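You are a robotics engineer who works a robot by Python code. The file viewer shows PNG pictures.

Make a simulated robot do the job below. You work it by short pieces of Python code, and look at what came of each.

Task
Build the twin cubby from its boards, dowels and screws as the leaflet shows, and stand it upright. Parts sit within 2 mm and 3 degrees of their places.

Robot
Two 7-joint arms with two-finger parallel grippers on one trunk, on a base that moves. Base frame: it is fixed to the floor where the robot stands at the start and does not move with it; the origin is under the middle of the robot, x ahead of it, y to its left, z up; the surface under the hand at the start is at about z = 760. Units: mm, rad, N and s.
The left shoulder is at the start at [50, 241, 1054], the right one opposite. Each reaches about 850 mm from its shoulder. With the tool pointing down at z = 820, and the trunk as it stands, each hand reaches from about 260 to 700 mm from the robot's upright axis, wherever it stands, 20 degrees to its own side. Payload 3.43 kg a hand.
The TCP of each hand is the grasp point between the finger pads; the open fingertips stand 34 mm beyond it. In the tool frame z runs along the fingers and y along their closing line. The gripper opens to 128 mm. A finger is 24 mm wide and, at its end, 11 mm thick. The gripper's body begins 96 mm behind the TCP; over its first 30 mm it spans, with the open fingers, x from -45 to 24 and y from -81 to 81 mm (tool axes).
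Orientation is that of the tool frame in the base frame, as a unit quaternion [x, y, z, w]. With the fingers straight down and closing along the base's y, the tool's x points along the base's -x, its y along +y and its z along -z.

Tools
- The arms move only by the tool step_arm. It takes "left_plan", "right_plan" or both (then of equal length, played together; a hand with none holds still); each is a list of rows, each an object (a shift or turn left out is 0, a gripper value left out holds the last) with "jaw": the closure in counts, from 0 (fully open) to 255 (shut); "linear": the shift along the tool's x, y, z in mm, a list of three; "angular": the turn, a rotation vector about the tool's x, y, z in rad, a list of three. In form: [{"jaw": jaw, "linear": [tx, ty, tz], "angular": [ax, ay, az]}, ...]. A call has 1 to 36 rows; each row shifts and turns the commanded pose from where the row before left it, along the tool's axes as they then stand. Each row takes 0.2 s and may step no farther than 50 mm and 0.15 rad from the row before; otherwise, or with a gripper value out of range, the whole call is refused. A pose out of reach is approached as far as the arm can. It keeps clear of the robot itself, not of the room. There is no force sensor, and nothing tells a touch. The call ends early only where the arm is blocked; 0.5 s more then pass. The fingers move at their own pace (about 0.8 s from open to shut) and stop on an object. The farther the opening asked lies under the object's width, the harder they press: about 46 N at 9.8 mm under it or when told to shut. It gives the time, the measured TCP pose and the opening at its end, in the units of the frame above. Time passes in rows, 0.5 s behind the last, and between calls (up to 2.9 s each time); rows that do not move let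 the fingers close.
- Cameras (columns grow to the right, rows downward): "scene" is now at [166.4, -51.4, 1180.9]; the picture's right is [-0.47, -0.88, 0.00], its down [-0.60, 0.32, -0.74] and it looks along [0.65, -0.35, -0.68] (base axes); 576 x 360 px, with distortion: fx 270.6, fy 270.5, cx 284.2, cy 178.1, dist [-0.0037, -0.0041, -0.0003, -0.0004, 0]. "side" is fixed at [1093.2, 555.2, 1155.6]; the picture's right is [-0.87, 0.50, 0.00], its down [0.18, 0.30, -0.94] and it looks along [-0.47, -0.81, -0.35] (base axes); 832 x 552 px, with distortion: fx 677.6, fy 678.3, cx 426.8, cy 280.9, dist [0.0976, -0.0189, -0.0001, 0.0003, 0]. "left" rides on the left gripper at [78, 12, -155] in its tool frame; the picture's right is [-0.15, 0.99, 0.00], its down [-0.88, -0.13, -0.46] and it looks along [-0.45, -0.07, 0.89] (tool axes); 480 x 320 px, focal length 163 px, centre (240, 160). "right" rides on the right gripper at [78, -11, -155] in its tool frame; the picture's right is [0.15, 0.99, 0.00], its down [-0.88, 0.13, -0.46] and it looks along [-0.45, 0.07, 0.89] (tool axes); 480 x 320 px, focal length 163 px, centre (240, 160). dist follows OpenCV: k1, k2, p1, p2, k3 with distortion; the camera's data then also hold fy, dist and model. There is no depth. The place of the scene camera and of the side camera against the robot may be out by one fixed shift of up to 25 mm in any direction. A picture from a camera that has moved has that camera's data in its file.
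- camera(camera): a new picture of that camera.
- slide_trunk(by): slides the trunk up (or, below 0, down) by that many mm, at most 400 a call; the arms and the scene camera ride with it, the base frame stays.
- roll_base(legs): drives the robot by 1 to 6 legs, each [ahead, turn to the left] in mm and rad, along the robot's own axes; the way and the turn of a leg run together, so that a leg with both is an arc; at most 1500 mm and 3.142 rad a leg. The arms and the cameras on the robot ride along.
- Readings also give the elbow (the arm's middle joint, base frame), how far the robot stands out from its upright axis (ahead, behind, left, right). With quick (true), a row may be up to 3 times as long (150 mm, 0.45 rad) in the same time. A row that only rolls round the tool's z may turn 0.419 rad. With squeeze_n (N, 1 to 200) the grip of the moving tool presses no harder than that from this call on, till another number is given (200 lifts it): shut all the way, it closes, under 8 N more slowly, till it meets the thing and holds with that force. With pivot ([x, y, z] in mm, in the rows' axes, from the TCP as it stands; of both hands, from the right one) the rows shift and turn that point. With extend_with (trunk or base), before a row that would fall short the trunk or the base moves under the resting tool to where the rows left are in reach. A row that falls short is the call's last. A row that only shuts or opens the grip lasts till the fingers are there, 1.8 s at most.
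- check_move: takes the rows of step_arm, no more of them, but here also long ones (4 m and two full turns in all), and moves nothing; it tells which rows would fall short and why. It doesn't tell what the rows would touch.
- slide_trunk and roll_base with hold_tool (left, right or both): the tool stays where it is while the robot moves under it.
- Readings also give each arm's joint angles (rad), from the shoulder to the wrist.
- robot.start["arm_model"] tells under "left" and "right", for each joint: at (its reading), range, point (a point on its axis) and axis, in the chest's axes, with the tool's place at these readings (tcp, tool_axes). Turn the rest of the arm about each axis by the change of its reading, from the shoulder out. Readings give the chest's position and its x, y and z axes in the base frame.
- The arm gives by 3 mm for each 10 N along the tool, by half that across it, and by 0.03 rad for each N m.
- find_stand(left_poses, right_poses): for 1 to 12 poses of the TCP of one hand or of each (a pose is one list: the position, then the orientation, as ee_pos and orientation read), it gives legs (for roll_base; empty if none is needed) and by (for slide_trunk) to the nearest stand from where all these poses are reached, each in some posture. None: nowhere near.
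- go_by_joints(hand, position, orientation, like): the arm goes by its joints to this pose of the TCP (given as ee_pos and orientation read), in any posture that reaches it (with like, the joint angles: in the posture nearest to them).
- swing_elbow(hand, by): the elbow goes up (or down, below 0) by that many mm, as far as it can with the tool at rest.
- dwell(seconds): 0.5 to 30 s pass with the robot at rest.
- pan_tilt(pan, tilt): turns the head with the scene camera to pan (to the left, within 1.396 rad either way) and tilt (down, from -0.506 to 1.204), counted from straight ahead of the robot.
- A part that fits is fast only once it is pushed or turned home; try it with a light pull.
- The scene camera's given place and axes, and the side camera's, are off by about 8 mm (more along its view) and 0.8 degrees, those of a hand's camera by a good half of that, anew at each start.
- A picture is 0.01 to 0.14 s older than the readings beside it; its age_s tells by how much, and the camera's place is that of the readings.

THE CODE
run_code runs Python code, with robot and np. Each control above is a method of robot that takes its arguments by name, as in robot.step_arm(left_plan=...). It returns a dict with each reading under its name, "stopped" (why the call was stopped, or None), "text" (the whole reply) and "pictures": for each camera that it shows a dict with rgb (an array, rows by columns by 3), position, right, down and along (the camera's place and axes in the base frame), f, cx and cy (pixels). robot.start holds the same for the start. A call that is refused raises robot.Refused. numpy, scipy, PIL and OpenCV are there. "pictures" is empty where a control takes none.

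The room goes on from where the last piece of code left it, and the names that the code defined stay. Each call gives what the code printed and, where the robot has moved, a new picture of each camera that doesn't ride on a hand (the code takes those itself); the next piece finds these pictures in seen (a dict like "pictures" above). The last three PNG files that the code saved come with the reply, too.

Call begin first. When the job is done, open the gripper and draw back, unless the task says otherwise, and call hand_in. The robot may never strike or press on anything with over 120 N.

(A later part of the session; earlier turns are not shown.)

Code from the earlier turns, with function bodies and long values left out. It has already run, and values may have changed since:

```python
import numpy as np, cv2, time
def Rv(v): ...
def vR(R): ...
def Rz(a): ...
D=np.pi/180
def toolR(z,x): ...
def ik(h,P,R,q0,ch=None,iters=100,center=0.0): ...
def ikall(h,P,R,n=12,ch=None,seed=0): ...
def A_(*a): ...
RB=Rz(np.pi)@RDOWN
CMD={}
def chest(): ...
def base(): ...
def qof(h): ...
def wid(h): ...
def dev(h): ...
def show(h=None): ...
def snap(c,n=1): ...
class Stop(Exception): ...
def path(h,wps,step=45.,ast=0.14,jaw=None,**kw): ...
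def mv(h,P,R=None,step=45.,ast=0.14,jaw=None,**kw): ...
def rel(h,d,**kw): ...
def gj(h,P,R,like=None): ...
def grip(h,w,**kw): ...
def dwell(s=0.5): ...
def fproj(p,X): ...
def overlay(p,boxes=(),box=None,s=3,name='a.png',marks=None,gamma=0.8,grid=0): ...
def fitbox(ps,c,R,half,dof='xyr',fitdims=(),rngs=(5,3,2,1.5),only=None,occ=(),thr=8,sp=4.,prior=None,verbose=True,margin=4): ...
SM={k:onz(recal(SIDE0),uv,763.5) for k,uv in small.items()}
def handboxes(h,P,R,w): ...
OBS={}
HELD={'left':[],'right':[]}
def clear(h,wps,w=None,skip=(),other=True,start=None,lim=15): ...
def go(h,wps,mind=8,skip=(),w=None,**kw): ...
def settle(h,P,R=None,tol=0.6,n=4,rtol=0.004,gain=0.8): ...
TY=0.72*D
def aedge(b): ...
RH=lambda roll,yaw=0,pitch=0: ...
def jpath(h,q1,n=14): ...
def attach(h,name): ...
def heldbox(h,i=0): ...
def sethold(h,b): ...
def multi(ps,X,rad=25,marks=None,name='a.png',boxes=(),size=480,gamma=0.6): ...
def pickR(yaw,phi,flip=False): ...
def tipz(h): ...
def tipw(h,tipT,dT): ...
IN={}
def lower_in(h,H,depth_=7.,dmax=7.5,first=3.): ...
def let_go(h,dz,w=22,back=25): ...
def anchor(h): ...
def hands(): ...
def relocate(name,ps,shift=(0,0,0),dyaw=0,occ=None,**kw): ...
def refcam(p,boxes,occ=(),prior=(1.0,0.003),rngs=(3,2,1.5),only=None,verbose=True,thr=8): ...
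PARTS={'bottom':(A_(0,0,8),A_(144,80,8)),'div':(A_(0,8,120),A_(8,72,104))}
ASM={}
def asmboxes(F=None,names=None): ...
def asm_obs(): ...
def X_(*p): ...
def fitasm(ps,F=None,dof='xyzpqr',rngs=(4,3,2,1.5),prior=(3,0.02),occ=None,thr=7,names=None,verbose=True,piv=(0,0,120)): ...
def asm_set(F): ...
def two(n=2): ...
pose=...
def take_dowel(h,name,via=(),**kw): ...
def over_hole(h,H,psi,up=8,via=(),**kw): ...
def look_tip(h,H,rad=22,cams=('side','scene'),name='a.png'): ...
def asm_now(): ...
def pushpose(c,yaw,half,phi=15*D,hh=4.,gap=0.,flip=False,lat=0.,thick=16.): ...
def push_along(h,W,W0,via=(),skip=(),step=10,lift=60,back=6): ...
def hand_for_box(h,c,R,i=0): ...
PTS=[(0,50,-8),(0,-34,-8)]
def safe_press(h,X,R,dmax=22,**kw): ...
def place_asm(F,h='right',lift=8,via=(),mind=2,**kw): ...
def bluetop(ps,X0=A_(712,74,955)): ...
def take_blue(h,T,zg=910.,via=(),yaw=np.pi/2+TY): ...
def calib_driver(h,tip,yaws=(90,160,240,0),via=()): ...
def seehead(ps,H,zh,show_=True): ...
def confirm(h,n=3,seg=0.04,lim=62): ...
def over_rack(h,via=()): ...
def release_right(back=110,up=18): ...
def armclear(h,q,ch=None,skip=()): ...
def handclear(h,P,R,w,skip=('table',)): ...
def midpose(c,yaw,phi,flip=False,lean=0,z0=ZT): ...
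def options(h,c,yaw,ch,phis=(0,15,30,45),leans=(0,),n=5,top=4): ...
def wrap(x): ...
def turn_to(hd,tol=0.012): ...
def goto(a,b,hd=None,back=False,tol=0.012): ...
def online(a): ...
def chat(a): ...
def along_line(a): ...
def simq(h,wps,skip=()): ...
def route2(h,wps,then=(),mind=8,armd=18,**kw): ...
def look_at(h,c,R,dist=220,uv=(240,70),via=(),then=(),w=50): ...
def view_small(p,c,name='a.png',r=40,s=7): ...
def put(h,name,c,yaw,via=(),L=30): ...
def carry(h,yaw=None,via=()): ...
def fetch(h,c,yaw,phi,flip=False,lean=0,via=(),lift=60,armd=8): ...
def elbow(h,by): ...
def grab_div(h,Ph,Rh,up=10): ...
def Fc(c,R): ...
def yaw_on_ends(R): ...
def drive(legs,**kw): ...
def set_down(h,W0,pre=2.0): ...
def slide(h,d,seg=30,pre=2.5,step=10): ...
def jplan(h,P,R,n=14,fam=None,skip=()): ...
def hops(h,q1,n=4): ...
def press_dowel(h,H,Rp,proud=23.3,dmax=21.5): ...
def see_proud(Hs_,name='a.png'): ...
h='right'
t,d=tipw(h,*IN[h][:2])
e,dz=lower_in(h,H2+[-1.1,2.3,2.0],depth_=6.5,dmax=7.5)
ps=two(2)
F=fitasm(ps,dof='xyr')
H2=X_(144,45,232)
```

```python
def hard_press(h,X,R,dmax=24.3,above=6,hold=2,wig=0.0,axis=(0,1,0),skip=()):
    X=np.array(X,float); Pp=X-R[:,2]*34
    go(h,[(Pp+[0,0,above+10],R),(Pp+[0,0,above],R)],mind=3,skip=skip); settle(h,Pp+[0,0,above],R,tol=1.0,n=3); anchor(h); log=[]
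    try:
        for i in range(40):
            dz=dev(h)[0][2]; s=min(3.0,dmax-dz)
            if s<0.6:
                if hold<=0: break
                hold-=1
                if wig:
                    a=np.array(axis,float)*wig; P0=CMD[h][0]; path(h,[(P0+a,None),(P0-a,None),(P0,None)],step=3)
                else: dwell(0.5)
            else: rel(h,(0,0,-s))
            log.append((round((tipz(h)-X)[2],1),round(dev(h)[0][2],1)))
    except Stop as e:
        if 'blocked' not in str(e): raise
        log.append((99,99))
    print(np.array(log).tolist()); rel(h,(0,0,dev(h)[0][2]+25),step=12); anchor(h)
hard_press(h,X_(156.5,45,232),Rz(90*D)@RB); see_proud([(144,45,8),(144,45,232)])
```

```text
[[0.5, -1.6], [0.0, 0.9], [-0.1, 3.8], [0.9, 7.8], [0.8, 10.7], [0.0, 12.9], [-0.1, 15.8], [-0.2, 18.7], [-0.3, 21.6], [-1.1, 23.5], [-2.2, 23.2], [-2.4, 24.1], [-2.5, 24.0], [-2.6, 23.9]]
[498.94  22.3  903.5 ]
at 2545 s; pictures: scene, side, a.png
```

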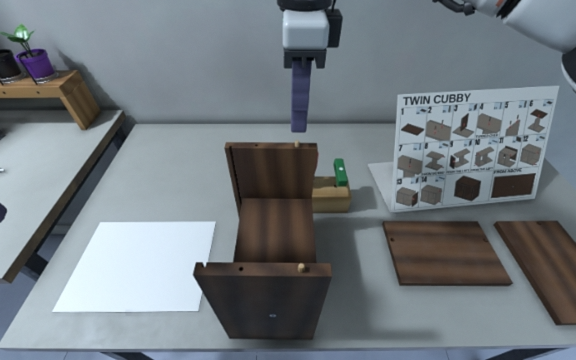

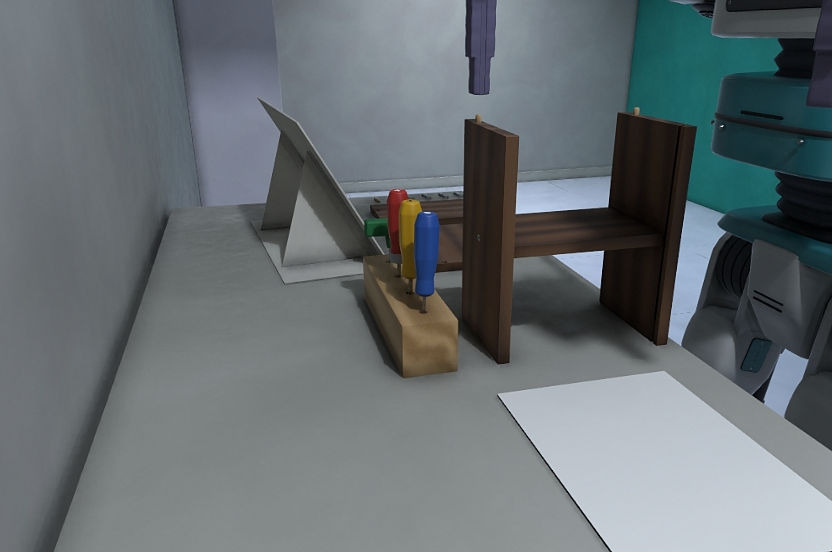

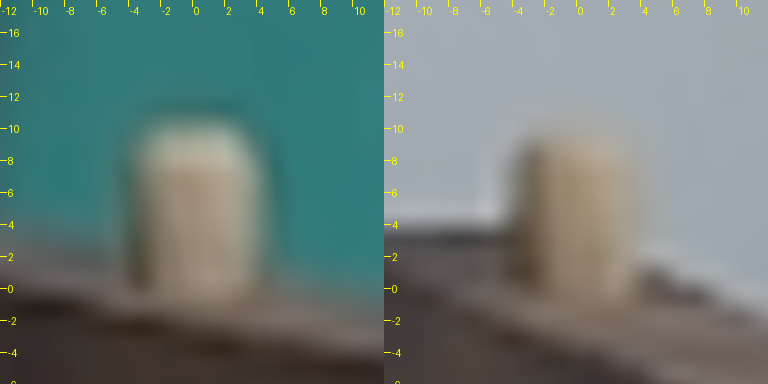

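```python
OBS['dw2']=(X_(149,45,232),np.eye(3),A_(4,4,5)); OBS['dw1']=(X_(149,45,8),np.eye(3),A_(4,4,5))
h='right'; anchor(h)
route2(h,[(A_(590,-200,1140),None),(A_(540,-370,1000),pickR(0,15*D))]); grip(h,116)
robot.pan_tilt(pan=-0.35,tilt=0.8); dwell(); anchor(h)
ps=[snap('scene',2),snap(h,2)]; b=relocate('S1',ps,rxy=6,ryaw=3*D); c=b[0]; yb=np.arctan2(b[1][1,0],b[1][0,0])-np.pi/2
W0=pushpose(c,yb,80,phi=15*D,gap=7,hh=5); print(handclear(h,*W0,116,skip=('table','S1')))
ct=A_(aedge(c[1])+26,c[1],0); W=[pushpose(ct,TY,80,phi=15*D,hh=5)]
push_along(h,W,W0,skip=('S1',),lift=140)
ps=[snap('scene',2),snap(h,2)]; b=relocate('S1',ps,shift=(ct-c)*[1,1,0],rxy=12,ryaw=5*D); print('overhang',aedge(b[0][1])-(b[0][0]-80)); overlay(ps[0],[b],s=2)
```

```text
arm (199, 'wrist', 'dw2') now (300, 'wrist', 'asm_bottom') q [ 1.69  1.29 -1.67  1.94 -1.7   1.36  0.66]
fitbox n 196 med 0.06 inl 1.00 dx [-0.1 -0.4 -1.7] sd [0.1 0.2 0.2]
S1 [ 561.2 -371.1  767.5] yaw 90.1
(2, 'tip-', 'leaflet')
low z 3.296778351288026
end dev [-1.3 -0.9  2.1] low 6.7
fitbox n 195 med 0.09 inl 1.00 dx [ 0.7 -0.7 -0.3] sd [0.1 0.2 0.1]
S1 [ 390.9 -374.8  767.5] yaw 90.9
overhang 56.307087325458724
at 2563 s; pictures: scene, side, a.png
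```

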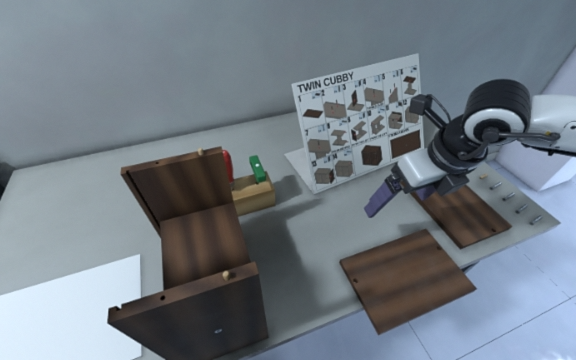

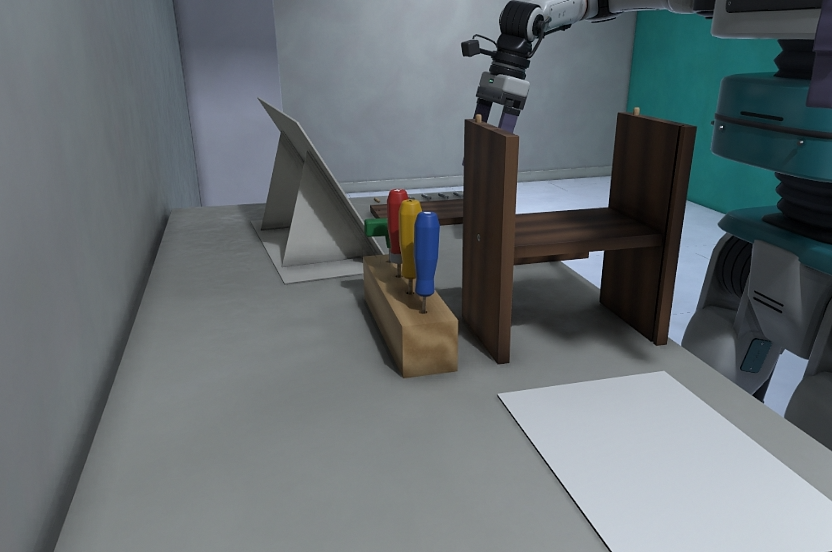

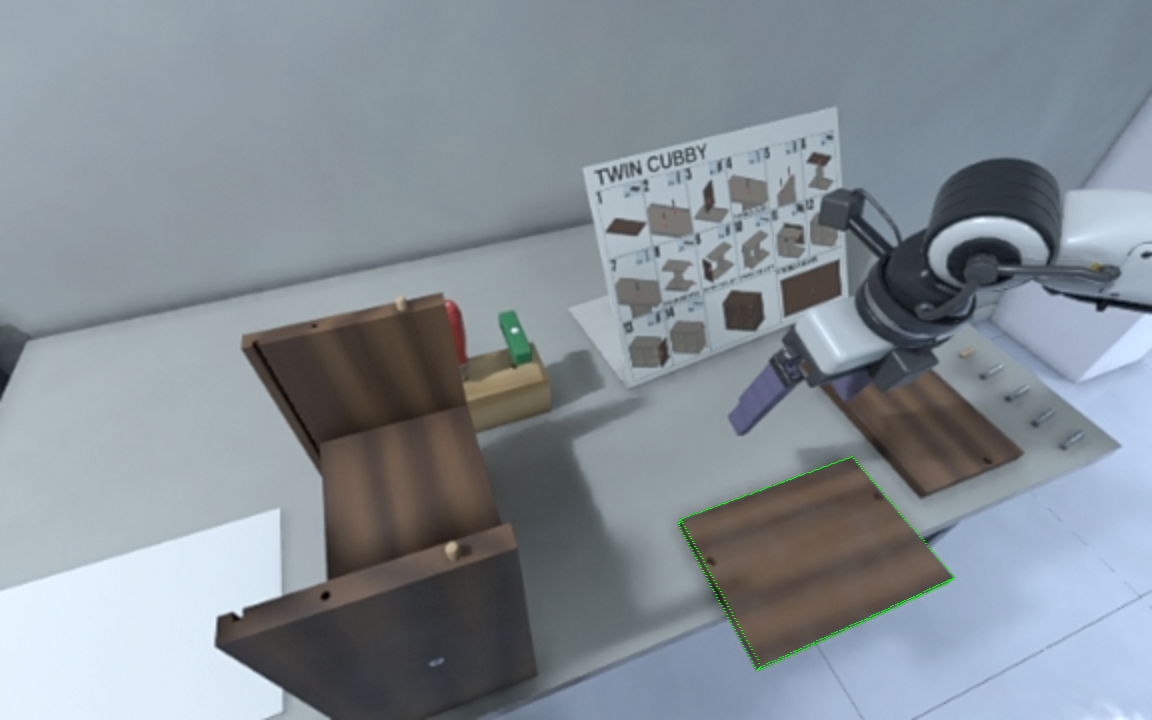

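```python
cplace=chest()
drive([[-312,0]]); anchor('left'); anchor(h); grip(h,50); anchor(h)
c,Rb,hb=OBS['S1']; yb=np.arctan2(Rb[1,0],Rb[0,0])-np.pi/2; Pg=c+Rb@A_(0,80-17,0); print(Pg,aedge(Pg[1])-Pg[0])
for roll in(np.pi/2,-np.pi/2):
    print('roll',roll,RH(roll,yb)[:,0].round(1))
    for q,e,m,el in ikall(h,Pg,RH(roll,yb),n=12)[:4]: print('  pick',q.round(2),round(m,2),el.round(0))
    for q,e,m,el in ikall(h,X_(152,63,120),RH(roll,np.pi/2),n=12,ch=cplace)[:4]: print('  place',q.round(2),round(m,2),el.round(0))
show()
```

```text
base [-232.32    1.12    0.  ] 
[ 327.89 -375.74  767.5 ] 39.31174673836955
roll 1.5707963267948966 [ 0. -1.  0.]
  pick [ 0.3   0.74 -1.09  1.07 -1.75 -0.85  1.26] 1.03 [-101. -438.  991.]
  pick [ 0.02  0.44 -0.24  1.07  0.42  0.54 -1.5 ] 0.84 [-157. -369.  935.]
  pick [ 0.    0.34 -0.07  1.07  0.08  0.51 -1.3 ] 0.74 [-161. -344.  925.]
  pick [ 0.08  0.01  0.53  1.07 -1.01  0.68 -0.73] 0.41 [-139. -253.  910.]
  place [ 0.33  0.48 -0.31  1.8  -1.13  1.2   0.4 ] 0.71 [ 236. -380.  961.]
  place [ 0.97  0.96 -1.32  1.8  -0.22  0.76 -0.24] 0.71 [ 291. -483. 1111.]
  place [ 1.42  0.95 -1.9   1.8   0.27  0.77 -0.62] 0.66 [ 321. -481. 1181.]
  place [ 0.29  0.31 -0.15  1.8   1.85 -1.37 -2.67] 0.33 [ 230. -334.  939.]
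roll -1.5707963267948966 [-0.  1.  0.]
  pick [ 0.24  0.71 -0.95  1.07  1.29  0.8   1.28] 1.03 [-112. -432.  983.]
  pick [ 0.09  0.59 -0.56  1.07  0.9   0.64  1.4 ] 0.99 [-141. -405.  957.]
  pick [ 0.23  0.71 -0.92  1.07 -1.88 -0.79 -1.86] 0.99 [-114. -431.  981.]
  pick [ 0.13 -0.05  0.66  1.07  1.97 -0.74 -0.67] 0.35 [-128. -237.  912.]
  place [ 0.3   0.37 -0.2   1.8   1.9  -1.32  0.45] 0.69 [ 232. -349.  945.]
  place [ 1.28  0.97 -1.72  1.8   0.12  0.75  2.64] 0.36 [ 311. -485. 1159.]
  place [ 0.3   0.36 -0.19  1.8  -1.25  1.33 -2.69] 0.32 [ 231. -346.  944.]
  place [ 1.66  0.86 -2.24  1.8  -2.58 -0.84 -0.85] 0.28 [ 341. -466. 1225.]
left p [ 115.4  330.6 1127.1] x [ 0.34 -0.94  0.  ] z [-0. -0. -1.] w 0.1 q [ 1.81  1.26 -1.32  2.08 -1.26  1.94 -0.34] elb [ -76.  535. 1248.] dev [ 1.3  0.3 -1.4] [ 2.  4. -1.]mrad
right p [ 177.4 -371.6  939.8] x [0.96 0.02 0.26] z [ 0.26 -0.   -0.96] w 50.7 q [ 1.5   1.45 -1.68  2.14 -1.85  1.23  0.73] elb [-122. -545. 1213.] dev [0. 0. 0.] [0. 0. 0.]mrad
t 2566.5 base [-232.32    1.12    0.  ] chestz 1217.7 stopped None
at 2566 s; pictures: scene, side
```

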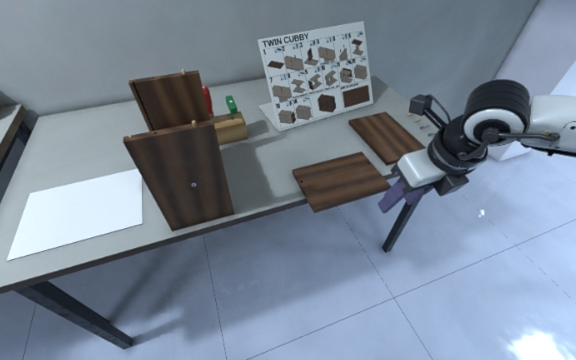

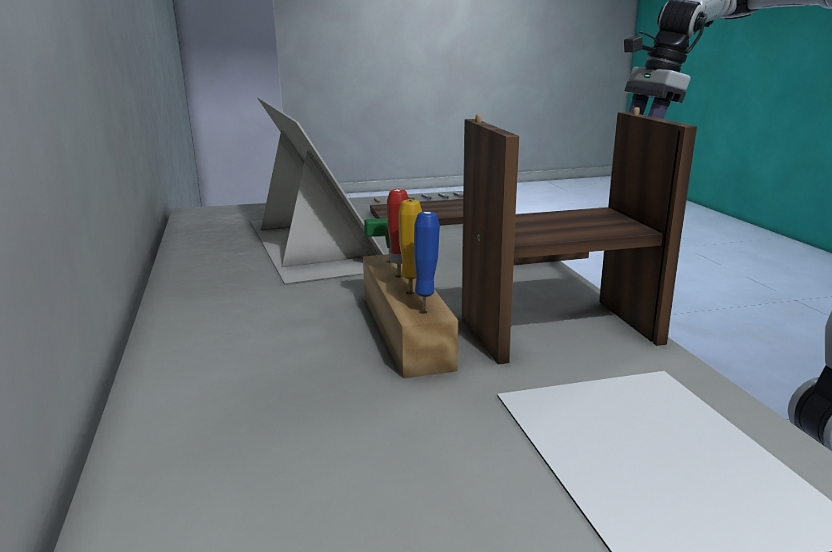

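```python
Rg=RH(np.pi/2,yb); Pm=A_(215,-385,860)
o=jplan(h,Pm,Rg,fam=lambda q:q[5]>0 and q[4]>0 and q[2]<0); o.sort(key=lambda x:-x[1])
def jmove(h,P,R,o,mind=35):
    for oo in o:
        if oo[2][0]<mind or oo[3][0]<mind: continue
        try: gj(h,P,R,like=oo[0])
        except robot.Refused as e: print(e); hops(h,oo[0],4)
        anchor(h); show(h); return
    raise Stop('no clear joint path')
jmove(h,Pm,Rg,o)
go(h,[(Pg+[-85,0,30],Rg),(Pg+[-65,0,0],Rg)]); settle(h,Pg+[-65,0,0],Rg,tol=1.0,n=3); anchor(h)
ps=[snap('scene',2),snap(h,2)]; b=fitbox(ps,*OBS['S1'],occ=hands()); print(b[0]-OBS['S1'][0]); overlay(ps[1],[b,OBS['table']],s=2); show(h)
```

```text
Traceback (most recent call last):
  File "code223", line 10, in <module>
    jmove(h,Pm,Rg,o)
    ~~~~~^^^^^^^^^^^
  File "code223", line 9, in jmove
    raise Stop('no clear joint path')
Stop: no clear joint path
at 2566 s; pictures: none, as the robot has not moved
```

```python
def jseed(h,P,R,seeds):
    q0=qof(h); out=[]
    for s in seeds:
        q,e,m,el=ik(h,P,R,s,iters=80)
        if e>2: print('no ik',s); continue
        wp=jpath(h,q,20); c=clear(h,wp,lim=200); hc=min([(v[0],k) for k,v in c.items()] or [(200,'')])
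        ac=min(armclear(h,q0+(q-q0)*t) for t in np.linspace(0,1,15)); out.append((q,m,hc,ac)); print(q.round(2),round(m,2),hc,ac,'zmin %.0f'%min(w[0][2] for w in wp))
    return out
Pm=A_(235,-385,830)
o=jseed(h,Pm,Rg,[[0.3,.74,-1.09,1.4,1.39,0.85,-1.88],[0.02,0.6,-0.4,1.5,0.8,0.54,-1.7],[0.3,0.74,-1.09,1.4,-1.75,-0.85,1.26]])
```

```text
[ 0.01  1.06 -0.99  1.6   1.57  0.96 -2.1 ] 0.9 (45.6, 'S1') (195, 'wrist', 'S1') zmin 830
[-0.39  0.65 -0.18  1.6   0.9   0.49 -1.86] 0.76 (45.3, 'S1') (175, 'wrist', 'S1') zmin 830
[ 0.01  1.06 -0.99  1.6  -1.57 -0.96  1.04] 0.91 (31.2, 'S1') (173, 'wrist', 'S1') zmin 830
at 2566 s; pictures: none, as the robot has not moved
```

```python
Pm=A_(215,-385,830); o=jseed(h,Pm,Rg,[o[0][0]])
jmove(h,Pm,Rg,o)
go(h,[(Pg+[-85,0,20],Rg),(Pg+[-65,0,0],Rg)]); settle(h,Pg+[-65,0,0],Rg,tol=1.0,n=3); anchor(h)
ps=[snap('scene',2),snap(h,2)]; b=fitbox(ps,*OBS['S1'],occ=hands()); print(b[0]-OBS['S1'][0]); overlay(ps[1],[b,OBS['table']],s=2); show(h)
```

```text
[-0.04  1.09 -0.99  1.64  1.57  1.01 -2.11] 0.88 (64.0, 'S1') (209, 'wrist', 'S1') zmin 830
right p [ 215.1 -384.   830.2] x [ 0.03 -1.    0.  ] z [1.   0.03 0.  ] w 50.7 q [-0.09  1.07 -0.92  1.63  1.53  0.98 -2.1 ] elb [-180. -506. 1053.] dev [0. 0. 0.] [0. 0. 0.]mrad
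fitbox n 183 med 0.09 inl 1.00 dx [0.4 0.3 0. ] sd [0.2 0.2 0.3]
[0.39 0.34 0.  ]
right p [ 262.5 -376.3  767.2] x [ 0.03 -1.   -0.  ] z [1.   0.03 0.  ] w 50.7 q [ 0.1   0.83 -1.    1.26  1.38  0.93 -1.95] elb [-150. -460. 1000.] dev [0. 0. 0.] [0. 0. 0.]mrad
at 2575 s; pictures: scene, side, a.png
```

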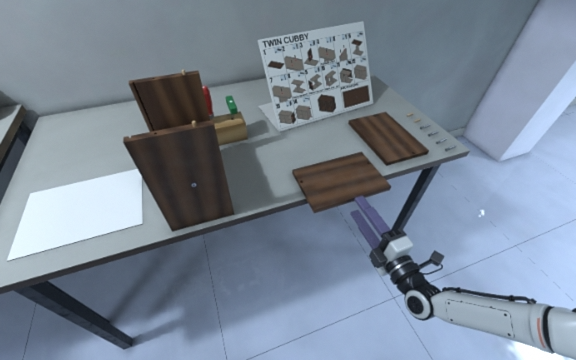

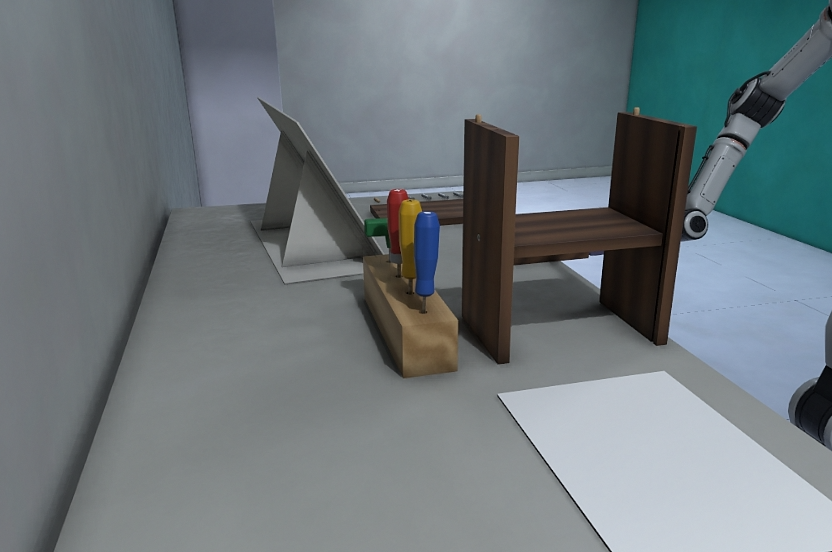

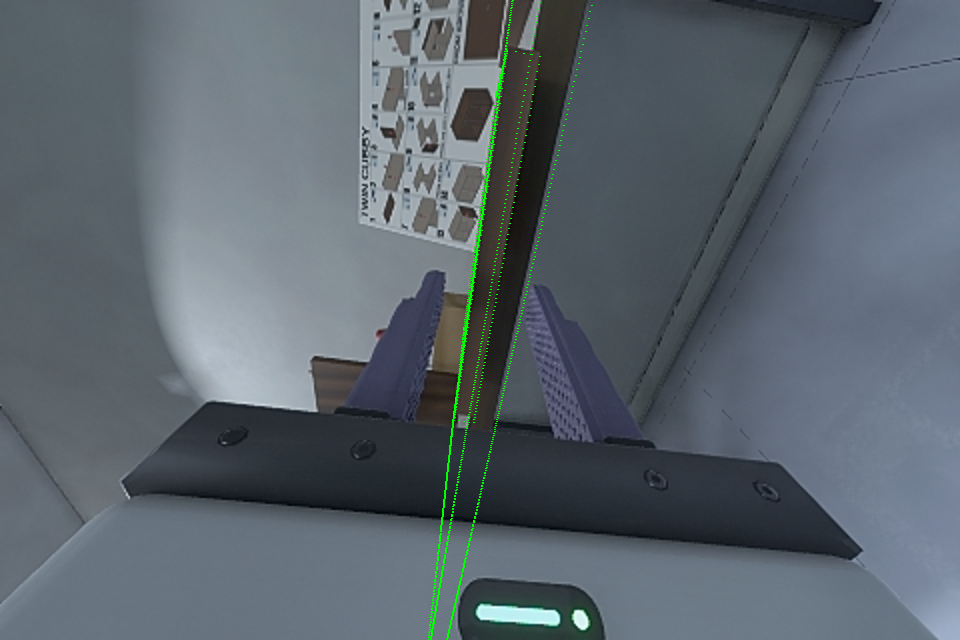

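```python
def pinch_board(h,name,Pg,Rg):
    go(h,[(Pg-Rg[:,2]*6,Rg)],mind=3,step=20); settle(h,Pg-Rg[:,2]*0.7,Rg,tol=1.0,n=3,gain=0.6); anchor(h)
    w=grip(h,0); print('w',w); attach(h,name); anchor(h)
    rel(h,(0,0,25),step=8); rel(h,(0,0,70),step=20); anchor(h); return w
pinch_board(h,'S1',Pg,Rg); assert 14<wid(h)<17
b=fitbox([snap('scene',2)],*heldbox(h),dof='xyr',occ=hands()); sethold(h,b)
RSIDE=np.array([[0,0,1],[0,1,0],[-1,0,0.]])
Pt,Rt=hand_for_box(h,X_(152,0,120),ASM['F'][1]@RSIDE); print(Pt,Rt.round(2))
dx=100-base()[0]
route2(h,[(A_(270,-360,1080),None),(Pt+[-dx,-90,75],Rt)],mind=20); show(h)
drive([[dx,0]]); robot.pan_tilt(pan=0.0,tilt=0.8); dwell(); anchor('left'); anchor(h); show()
```

```text
w 15.7
fitbox n 145 med 0.09 inl 0.99 dx [0.6 0.7 0.4] sd [0.2 0.2 0.3]
[ 498.33  -42.06 1055.1 ] [[ 1.   -0.   -0.01]
 [ 0.01 -0.    1.  ]
 [-0.   -1.   -0.  ]]
arm (225, 'wrist', 'table') now (291, 'wrist', 'asm_bottom') q [ 0.58  1.14 -0.63  1.93 -0.42  0.99  0.15]
right p [ 166.2 -129.8 1129.1] x [ 1.    0.01 -0.  ] z [-0.01  1.   -0.  ] w 15.7 q [ 0.58  1.14 -0.63  1.93 -0.42  0.99  0.15] elb [ -93. -517. 1102.] dev [0. 0. 0.] [0. 0. 0.]mrad
base [91.23  3.43 -0.01] 
left p [ 442.1  323.9 1127.7] x [ 0.33 -0.94  0.  ] z [-0. -0. -1.] w 0.1 q [ 1.88  1.26 -1.38  2.07 -1.24  1.94 -0.35] elb [ 252.  527. 1247.] dev [0. 0. 0.] [0. 0. 0.]mrad
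right p [ 487.9 -136.1 1128. ] x [ 1.   -0.01 -0.01] z [ 0.01  1.   -0.  ] w 15.7 q [ 0.58  1.14 -0.63  1.94 -0.42  0.99  0.14] elb [ 225. -520. 1099.] dev [0. 0. 0.] [0. 0. 0.]mrad
t 2589.0 base [91.64  3.45 -0.01] chestz 1209.5 stopped None
at 2589 s; pictures: scene, side
```

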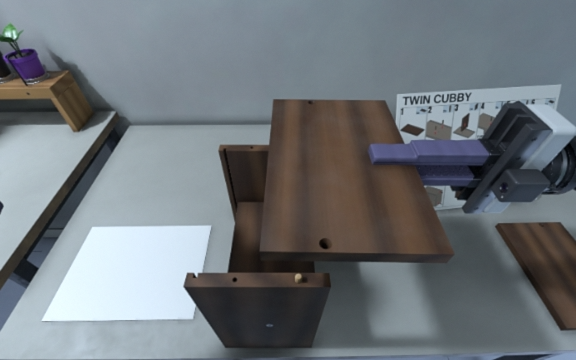

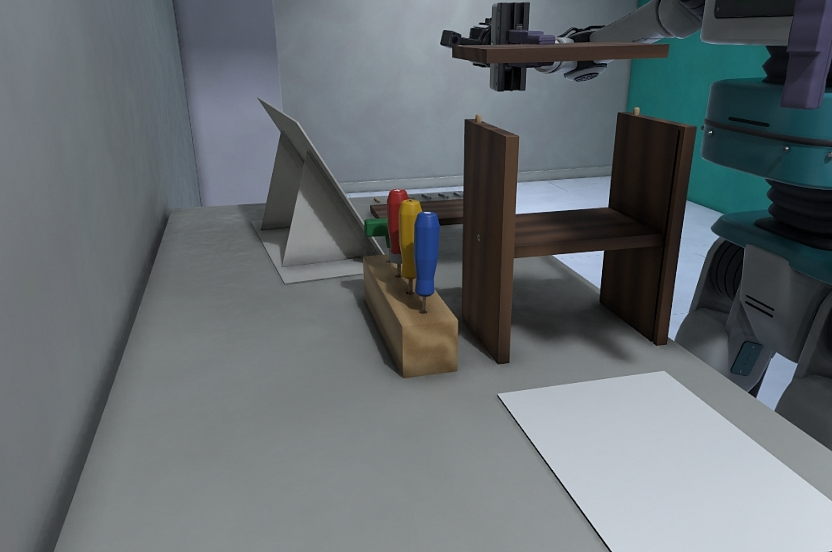

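```python
CEN=(152,0,120); RP=RSIDE
def measure_part(hh,cams=('side','scene'),n=2,verbose=False,extra=()):
    ps=[snap(c,n) for c in cams]
    b=fitbox(ps,*heldbox(hh),dof='xyzpqr',occ=hands()+asmboxes(),prior=(3,0.03),rngs=(3,2,1.5),verbose=verbose)
    F=fitasm(ps,dof='xyr',occ=hands()+[b],rngs=(3,2,1.5),verbose=verbose); asm_set(F); sethold(hh,b); return ps,b,F
def part_err(b,F,pts):
    """pts in the cubby's frame, as places on the part; errors in the table's axes"""
    return np.array([b[0]+b[1]@RP.T@(A_(*p)-A_(*CEN))-(F[0]+F[1]@A_(*p)) for p in pts])
def prep(hh,b,F):
    e=part_err(b,F,PTS); print(e.round(1).tolist(),(vR(b[1]@(F[1]@RP).T)/D).round(2),'dev',dev(hh)[0].round(1),(dev(hh)[1]*1000).round(0),'C',X_(0,0,120)[:2].round(1)); return e
def pstep(hh,b,F,dz,gain=0.8):
    Rg_=F[1]@RP; er=vR(Rg_@b[1].T)
    if np.linalg.norm(er)<0.0025: er*=0
    Rr=Rv(er*gain); P,R=CMD[hh]; d=(F[0]+F[1]@A_(*CEN)+[0,0,dz]-b[0])*[gain,gain,1]
    mv(hh,b[0]+d+Rr@(P-b[0]),Rr@R,step=6 if np.linalg.norm(d)>8 else 3)
PTS=[(144,45,8),(144,45,232)]
ps,b,F=measure_part(h,verbose=True); Pt,Rt=hand_for_box(h,X_(*CEN),F[1]@RP)
go(h,[(Pt+[0,0,60],Rt),(Pt+[0,0,30],Rt)],mind=5); settle(h,Pt+[0,0,30],Rt,tol=1.0,n=2); anchor(h)
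Rl=toolR([0,-1,0],[0,0,-1]); Pl=X_(75,-50,120)
route2('left',[(A_(480,330,1020),None),(Pl+[0,130,10],Rl),(Pl,Rl)],mind=12)
ps,b,F=measure_part(h); prep(h,b,F); pl=refcam(snap('left',3),asmboxes()+[b],occ=handboxes('right',*pose('right'),16),prior=(1.5,0.005))
MK=[b[0]+b[1]@A_(x,y,-8) for x in(-112,112) for y in(45,-25)]+[b[0]+b[1]@A_(x,y,-8) for x in(-110,110) for y in(-67.5,-71.5)]
overlay(pl,[],s=2.8,marks=MK,gamma=0.5)
```

```text
fitbox n 318 med 0.11 inl 0.96 dx [ 1.6  3.3  0.5 -0.   0.2 -0.1] sd [0.1 0.1 0.1 0.1 0.1 0.1]
fitasm n [445, 328] med 0.13 inl 0.97 dx [-0.  0. -0.]
arm (130, 'wrist', 'asm_div') now (131, 'wrist', 'asm_div') q [ 1.08  1.   -1.71  1.7   0.11  0.87  0.89]
[[-0.3, 0.3, 29.8], [-0.3, -0.5, 29.2]] [ 0.04  0.14 -0.2 ] dev [ 0.1 -0.2  0.3] [0. 0. 0.] C [498.9  22.3]
refcam left 295 med 0.21 [-1.4  1.6 -1.2] [0. 0. 2.]
at 2598 s; pictures: scene, side, a.png
```

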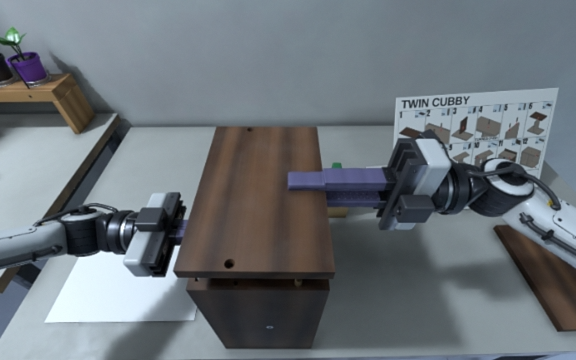

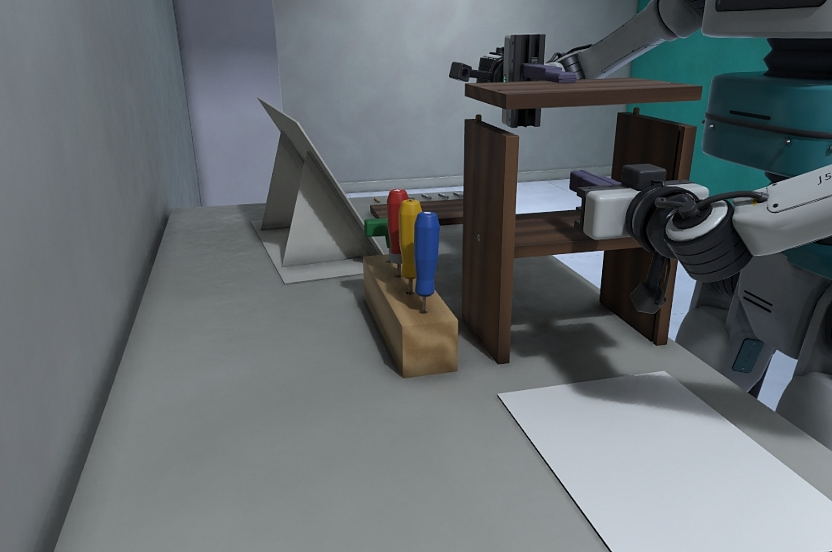

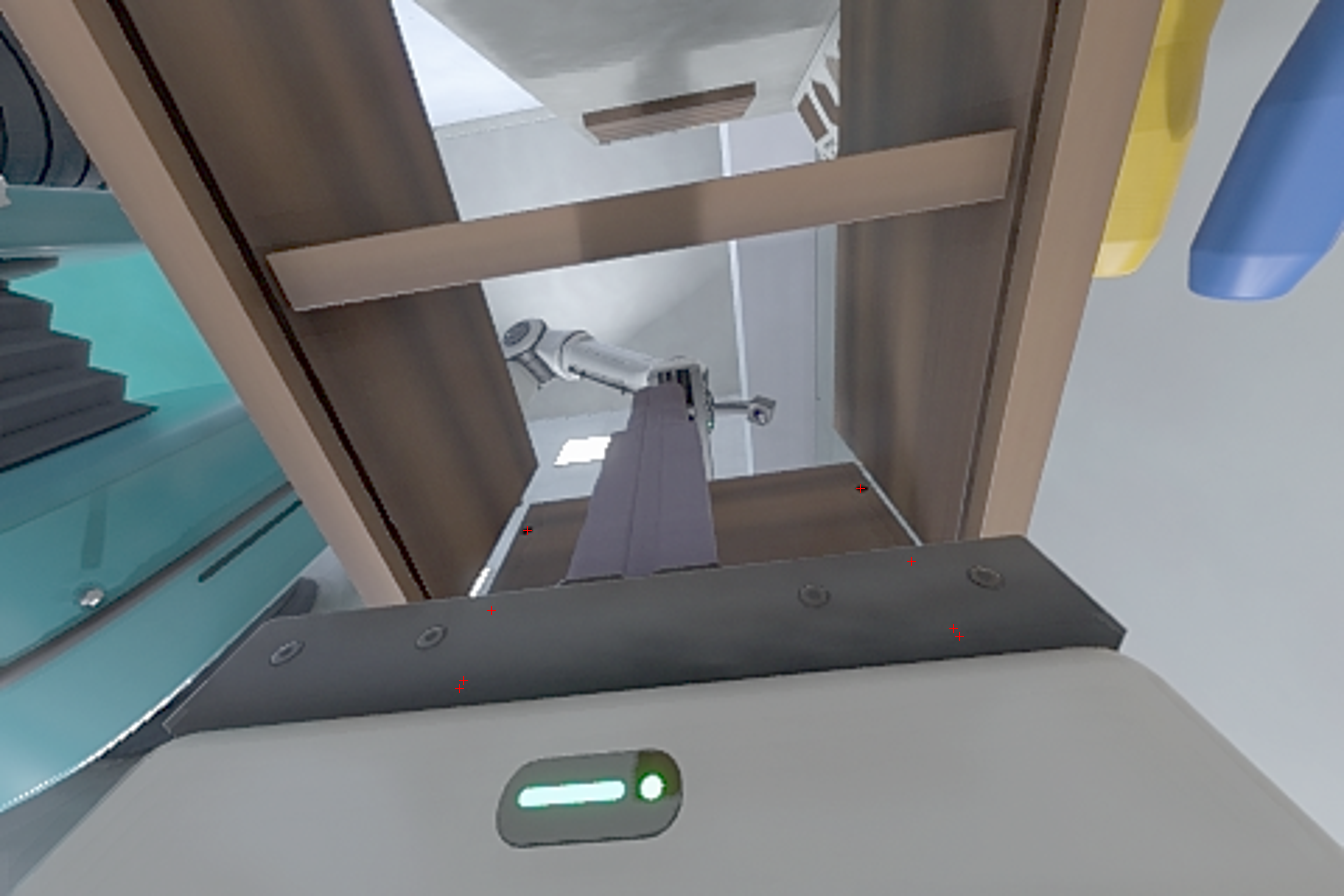

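```python
anchor('left'); go('left',[(Pl+[0,110,50],Rl)],mind=12); anchor('left')
pl=refcam(snap('left',3),asmboxes()+[b],occ=handboxes('right',*pose('right'),16),prior=(1.5,0.005))
uv=fproj(pl,b[0]); overlay(pl,[],box=(uv[0]-130,uv[1]-60,uv[0]+130,uv[1]+60),s=5,marks=MK,gamma=0.5)
```

```text
refcam left 448 med 0.16 [-0.6  1.  -0.7] [-1. -0.  1.]
at 2599 s; pictures: scene, side, a.png
```

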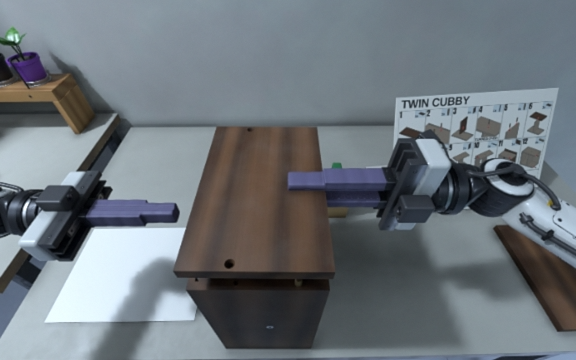

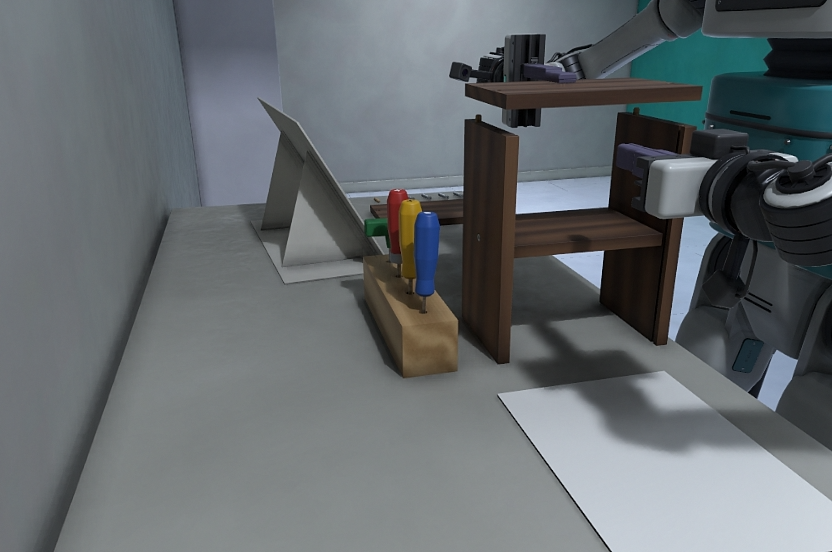

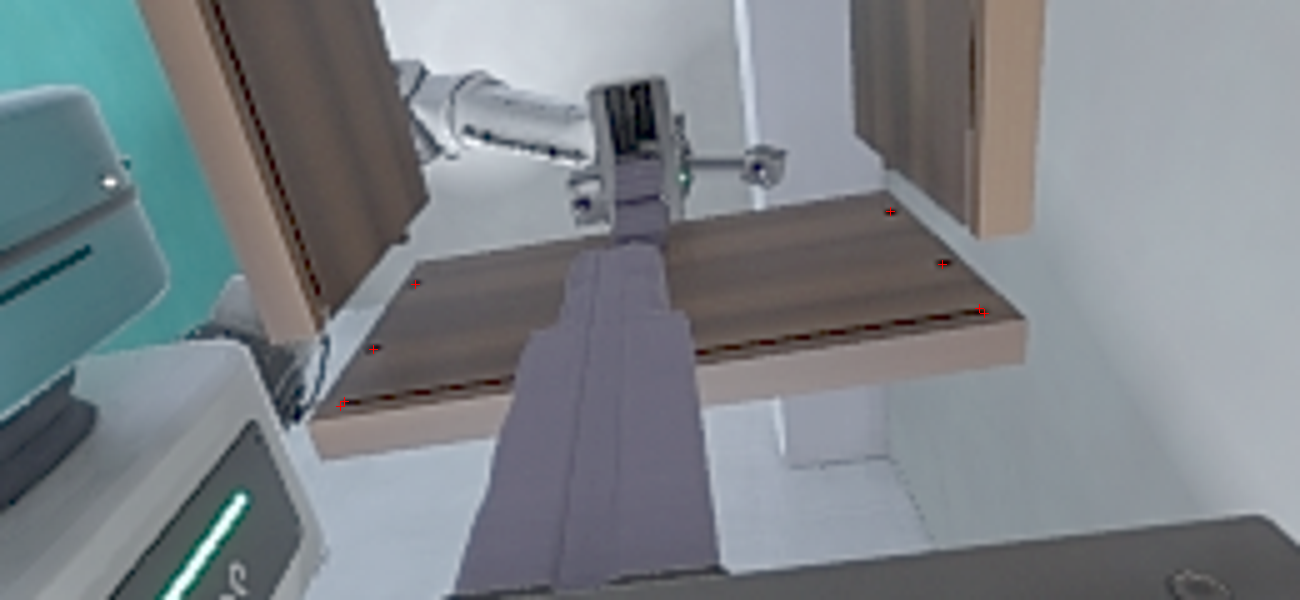

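```python
go('left',[(A_(400,330,1000),Rl)],mind=12); anchor('left'); anchor(h)
ps,b,F=measure_part(h); prep(h,b,F)
for dz in(17,13,12.5,12.5,12.5):
    pstep(h,b,F,dz); ps,b,F=measure_part(h,n=1); e=prep(h,b,F)
    if dz<13 and np.abs(e[:,:2]).max()<0.6 and abs(e[0,2]-e[1,2])<0.8: break
print('lower')
for i in range(7):
    rel(h,(0,0,-2.0)); ps,b,F=measure_part(h,n=1); e=prep(h,b,F)
    if np.abs(e[:,:2]).max()>1.5 and e[:,2].max()>9: break
    if dev(h)[0][2]>4: break
```

```text
[[-0.4, 0.2, 29.9], [-0.4, -0.6, 29.3]] [ 0.01  0.13 -0.19] dev [0. 0. 0.] [0. 0. 0.] C [498.9  22.2]
[[1.9, 0.9, 15.9], [1.9, 0.3, 15.3]] [ 0.    0.16 -0.15] dev [ 2.3  0.9 -1.3] [ 0.  2. -3.] C [498.9  22.3]
[[-1.0, 0.8, 13.8], [-1.1, 0.2, 13.3]] [ 0.04  0.12 -0.16] dev [ 0.7  2.2 -1.1] [ 0.  4. -5.] C [498.9  22.2]
[[0.6, -0.2, 11.8], [0.6, 1.2, 13.1]] [ 0.13 -0.33  0.34] dev [ 1.9  2.2 -2. ] [ 2. -1.  3.] C [498.9  22.2]
[[-0.5, 0.0, 12.9], [-0.5, -1.1, 12.9]] [ 0.14  0.02 -0.28] dev [0.9 1.1 0.9] [ 2.  3. -4.] C [498.9  22.3]
[[-0.3, -0.3, 12.5], [-0.3, 1.1, 11.7]] [0.24 0.2  0.35] dev [ 1.8  2.8 -0.4] [8. 5. 2.] C [499.   22.3]
lower
[[-0.8, -0.1, 11.2], [-0.8, 1.1, 10.5]] [0.18 0.18 0.3 ] dev [1.2 2.3 0.5] [6. 4. 2.] C [499.   22.3]
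[[-0.6, -0.3, 10.1], [-0.6, 0.9, 9.4]] [0.11 0.19 0.3 ] dev [0.5 1.9 1.1] [6. 4. 2.] C [498.9  22.3]
[[-0.7, -1.2, 7.9], [-0.7, 0.2, 7.1]] [0.22 0.2  0.37] dev [1.  0.4 0.3] [8. 5. 2.] C [498.9  22.1]
[[-0.6, -0.4, 6.7], [-0.6, 0.6, 6.8]] [ 0.36 -0.02  0.25] dev [0.8 1.1 1.9] [ 5.  1. -1.] C [499.  22.]
[[-0.4, -0.2, 5.9], [-0.4, 0.5, 6.1]] [ 0.22 -0.05  0.2 ] dev [0.8 1.6 2.8] [ 6. -1.  2.] C [499.  22.]
[[-0.4, -0.2, 5.2], [-0.4, 0.5, 5.4]] [ 0.32 -0.06  0.19] dev [1.3 1.3 4.3] [ 8. -1.  2.] C [499.   21.9]
at 2608 s; pictures: scene, side
```

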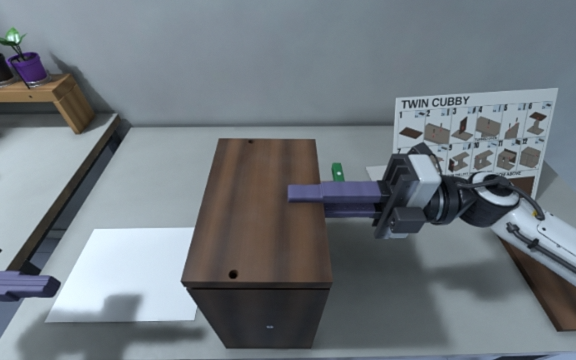

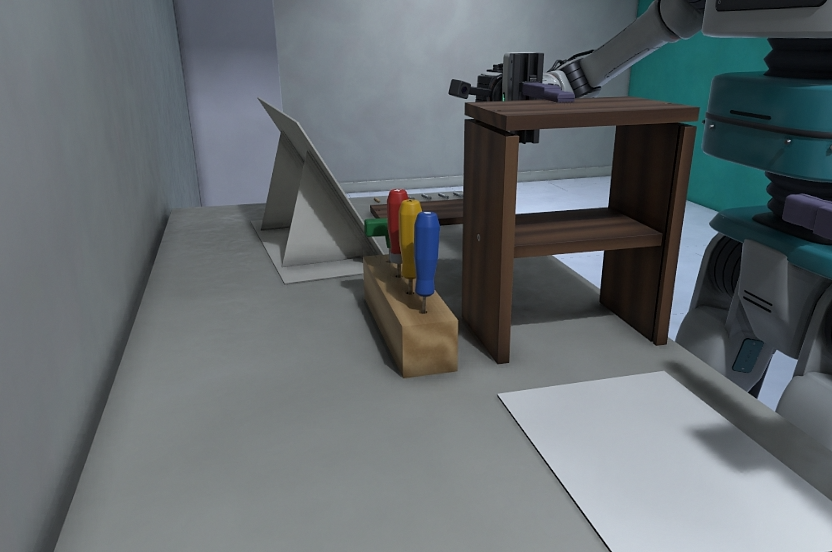

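```python
for i in range(8):
    rel(h,(0,0,-1.8)); ps,b,F=measure_part(h,n=1); e=prep(h,b,F)
    if dev(h)[0][2]>11 or e[:,2].max()<0.4 or np.abs(vR(b[1]@(F[1]@RP).T)).max()>1.2*D: break
```

```text
[[-0.3, -0.3, 4.6], [-0.3, 0.6, 4.9]] [ 0.37 -0.06  0.22] dev [1.2 1.3 5.6] [11. -1. -1.] C [499.  22.]
[[-0.3, -0.3, 4.2], [-0.3, 0.6, 4.5]] [ 0.36 -0.07  0.22] dev [0.7 1.5 7.3] [11. -1. -1.] C [498.9  21.9]
[[-0.3, -0.2, 3.8], [-0.3, 0.6, 4.0]] [ 0.39 -0.07  0.21] dev [0.7 1.5 8.6] [11. -1. -1.] C [498.9  21.9]
[[-0.2, -0.3, 3.3], [-0.2, 0.6, 3.5]] [ 0.42 -0.06  0.22] dev [ 1.2  1.  10.2] [11. -1. -1.] C [498.9  21.9]
[[-0.3, -0.3, 2.6], [-0.3, 0.6, 2.8]] [ 0.42 -0.05  0.22] dev [ 1.2  1.  11.5] [11. -1. -1.] C [498.9  21.9]
at 2610 s; pictures: scene, side
```

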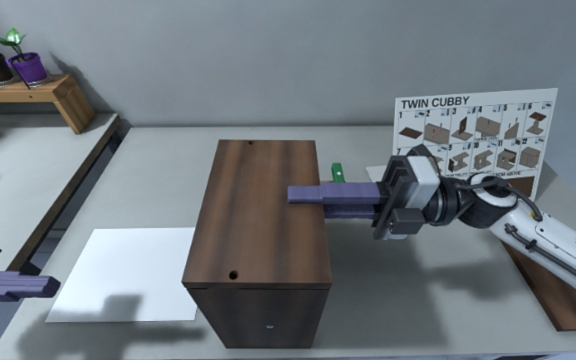

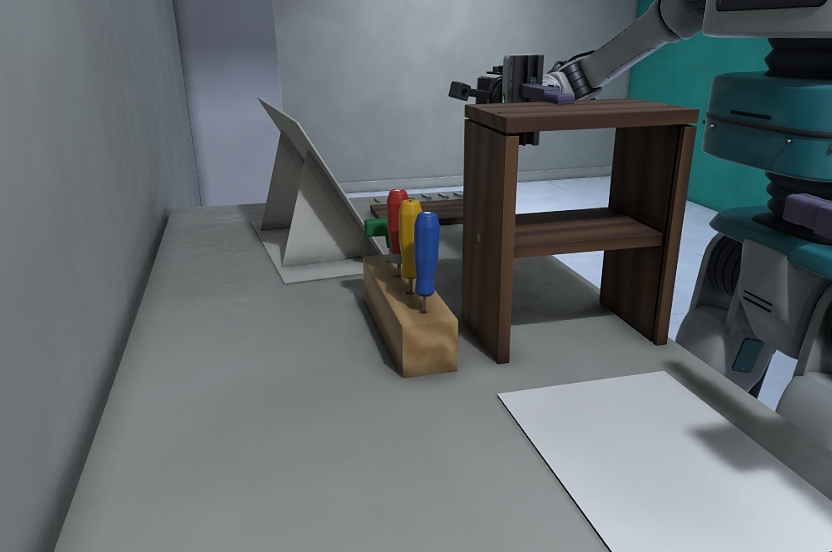

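```python
rel(h,(0,0,dev(h)[0][2]-1),step=3); grip(h,44); HELD[h]=[]
for k in('dw1','dw2'): OBS.pop(k,None)
PARTS['left']=(A_(152+2.7,0,120),A_(8,80,120)); asm_obs(); anchor(h)
go(h,[(CMD[h][0]+[0,-95,0],None)],mind=4,step=20); anchor(h)
def sidegap(name='left',sg=1,n=2):
    ps=two(n); F=asm_now(); oth=[k for k in PARTS if k!=name]
    b=fitbox(ps,F[0]+F[1]@PARTS[name][0],F[1],PARTS[name][1],dof='xyzpqr',occ=hands()+asmboxes(names=oth),prior=(3,0.03),rngs=(3,2,1.5),verbose=False)
    F=fitasm(ps,dof='xyr',occ=hands()+[b],rngs=(3,2,1.5),verbose=False,names=oth)
    PARTS[name]=(A_((F[1].T@(b[0]-F[0]))[0],0,120),PARTS[name][1]); asm_set(F)
    e=np.array([b[0]+b[1]@A_(-8*sg,y,z)-(F[0]+F[1]@A_(144*sg,y,z+120)) for y in(70,-70) for z in(-112,112)]); print('gap',e.round(1).tolist()); return e
hl='left'; Rp=Rz(-95*D)@RB; anchor(hl)
route2(hl,[(A_(410,300,1140),None),(X_(163+34+30,40,18),Rp)],mind=12)
sidegap()
hard_press(hl,X_(162.7,40,18),Rp,dmax=19,hold=1,skip=('asm_left',)); sidegap()
```

```text
arm (186, 'wrist', 'asm_left') now (200, 'wrist', 'asm_left') q [ 1.9   0.18 -1.35  1.87 -1.18  1.73  0.11]
gap [[-0.1, -0.3, 2.5], [-0.1, 0.2, 2.9], [-0.4, -0.3, 2.3], [-0.4, 0.2, 2.7]]
[[3.2, -0.1], [0.7, 0.4], [0.6, 3.3], [-0.5, 5.2], [-0.6, 8.1], [-1.1, 10.6], [-3.1, 11.6], [-3.1, 14.6], [-3.1, 17.6], [-3.2, 18.9], [-3.2, 18.9]]
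gap [[0.2, -0.3, 0.1], [0.1, 0.2, 2.6], [-0.2, -0.3, 0.1], [-0.2, 0.2, 2.7]]
at 2630 s; pictures: scene, side
```

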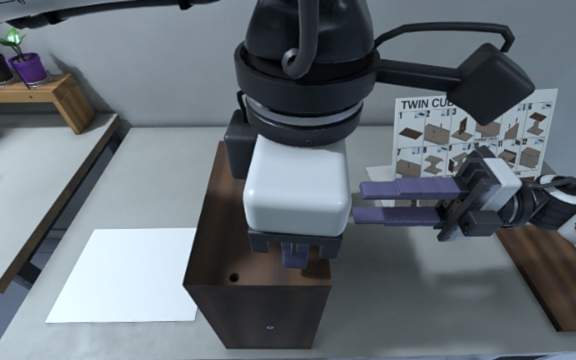

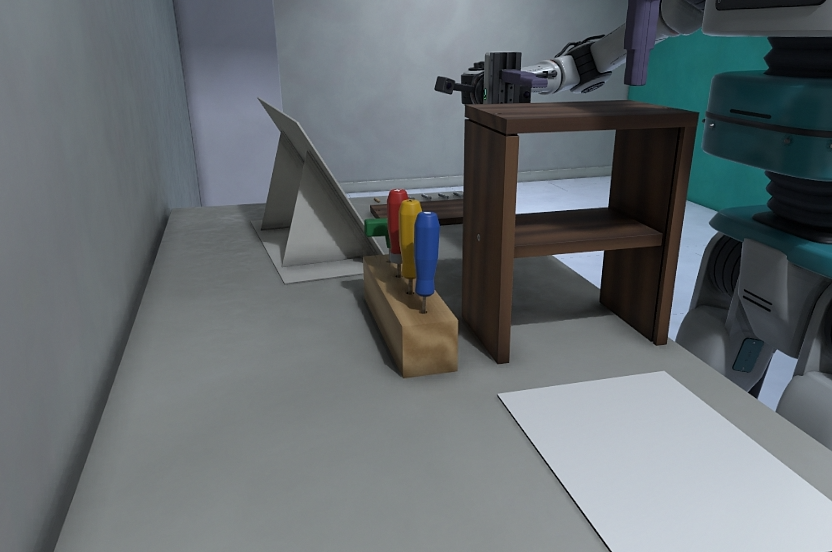

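```python
route2(hl,[(X_(163+34+30,40,222),Rp)],mind=12)
hard_press(hl,X_(162.6,40,222),Rp,dmax=21,hold=1,skip=('asm_left',)); e=sidegap()
```

```text
arm (189, 'wrist', 'asm_left') now (194, 'upper', 'asm_left') q [ 1.82  0.04 -1.46  1.06 -1.41  1.79 -0.6 ]
[[3.4, 1.1], [0.6, 1.3], [-0.1, 3.6], [-1.6, 5.1], [-1.2, 8.5], [-1.8, 10.9], [-1.9, 13.8], [-1.9, 16.8], [-1.9, 19.8], [-1.9, 21.0], [-1.9, 21.0]]
gap [[-0.0, -0.4, 0.0], [-0.0, 0.7, -0.1], [-0.7, -0.4, 0.0], [-0.7, 0.7, -0.1]]
at 2642 s; pictures: scene, side
```

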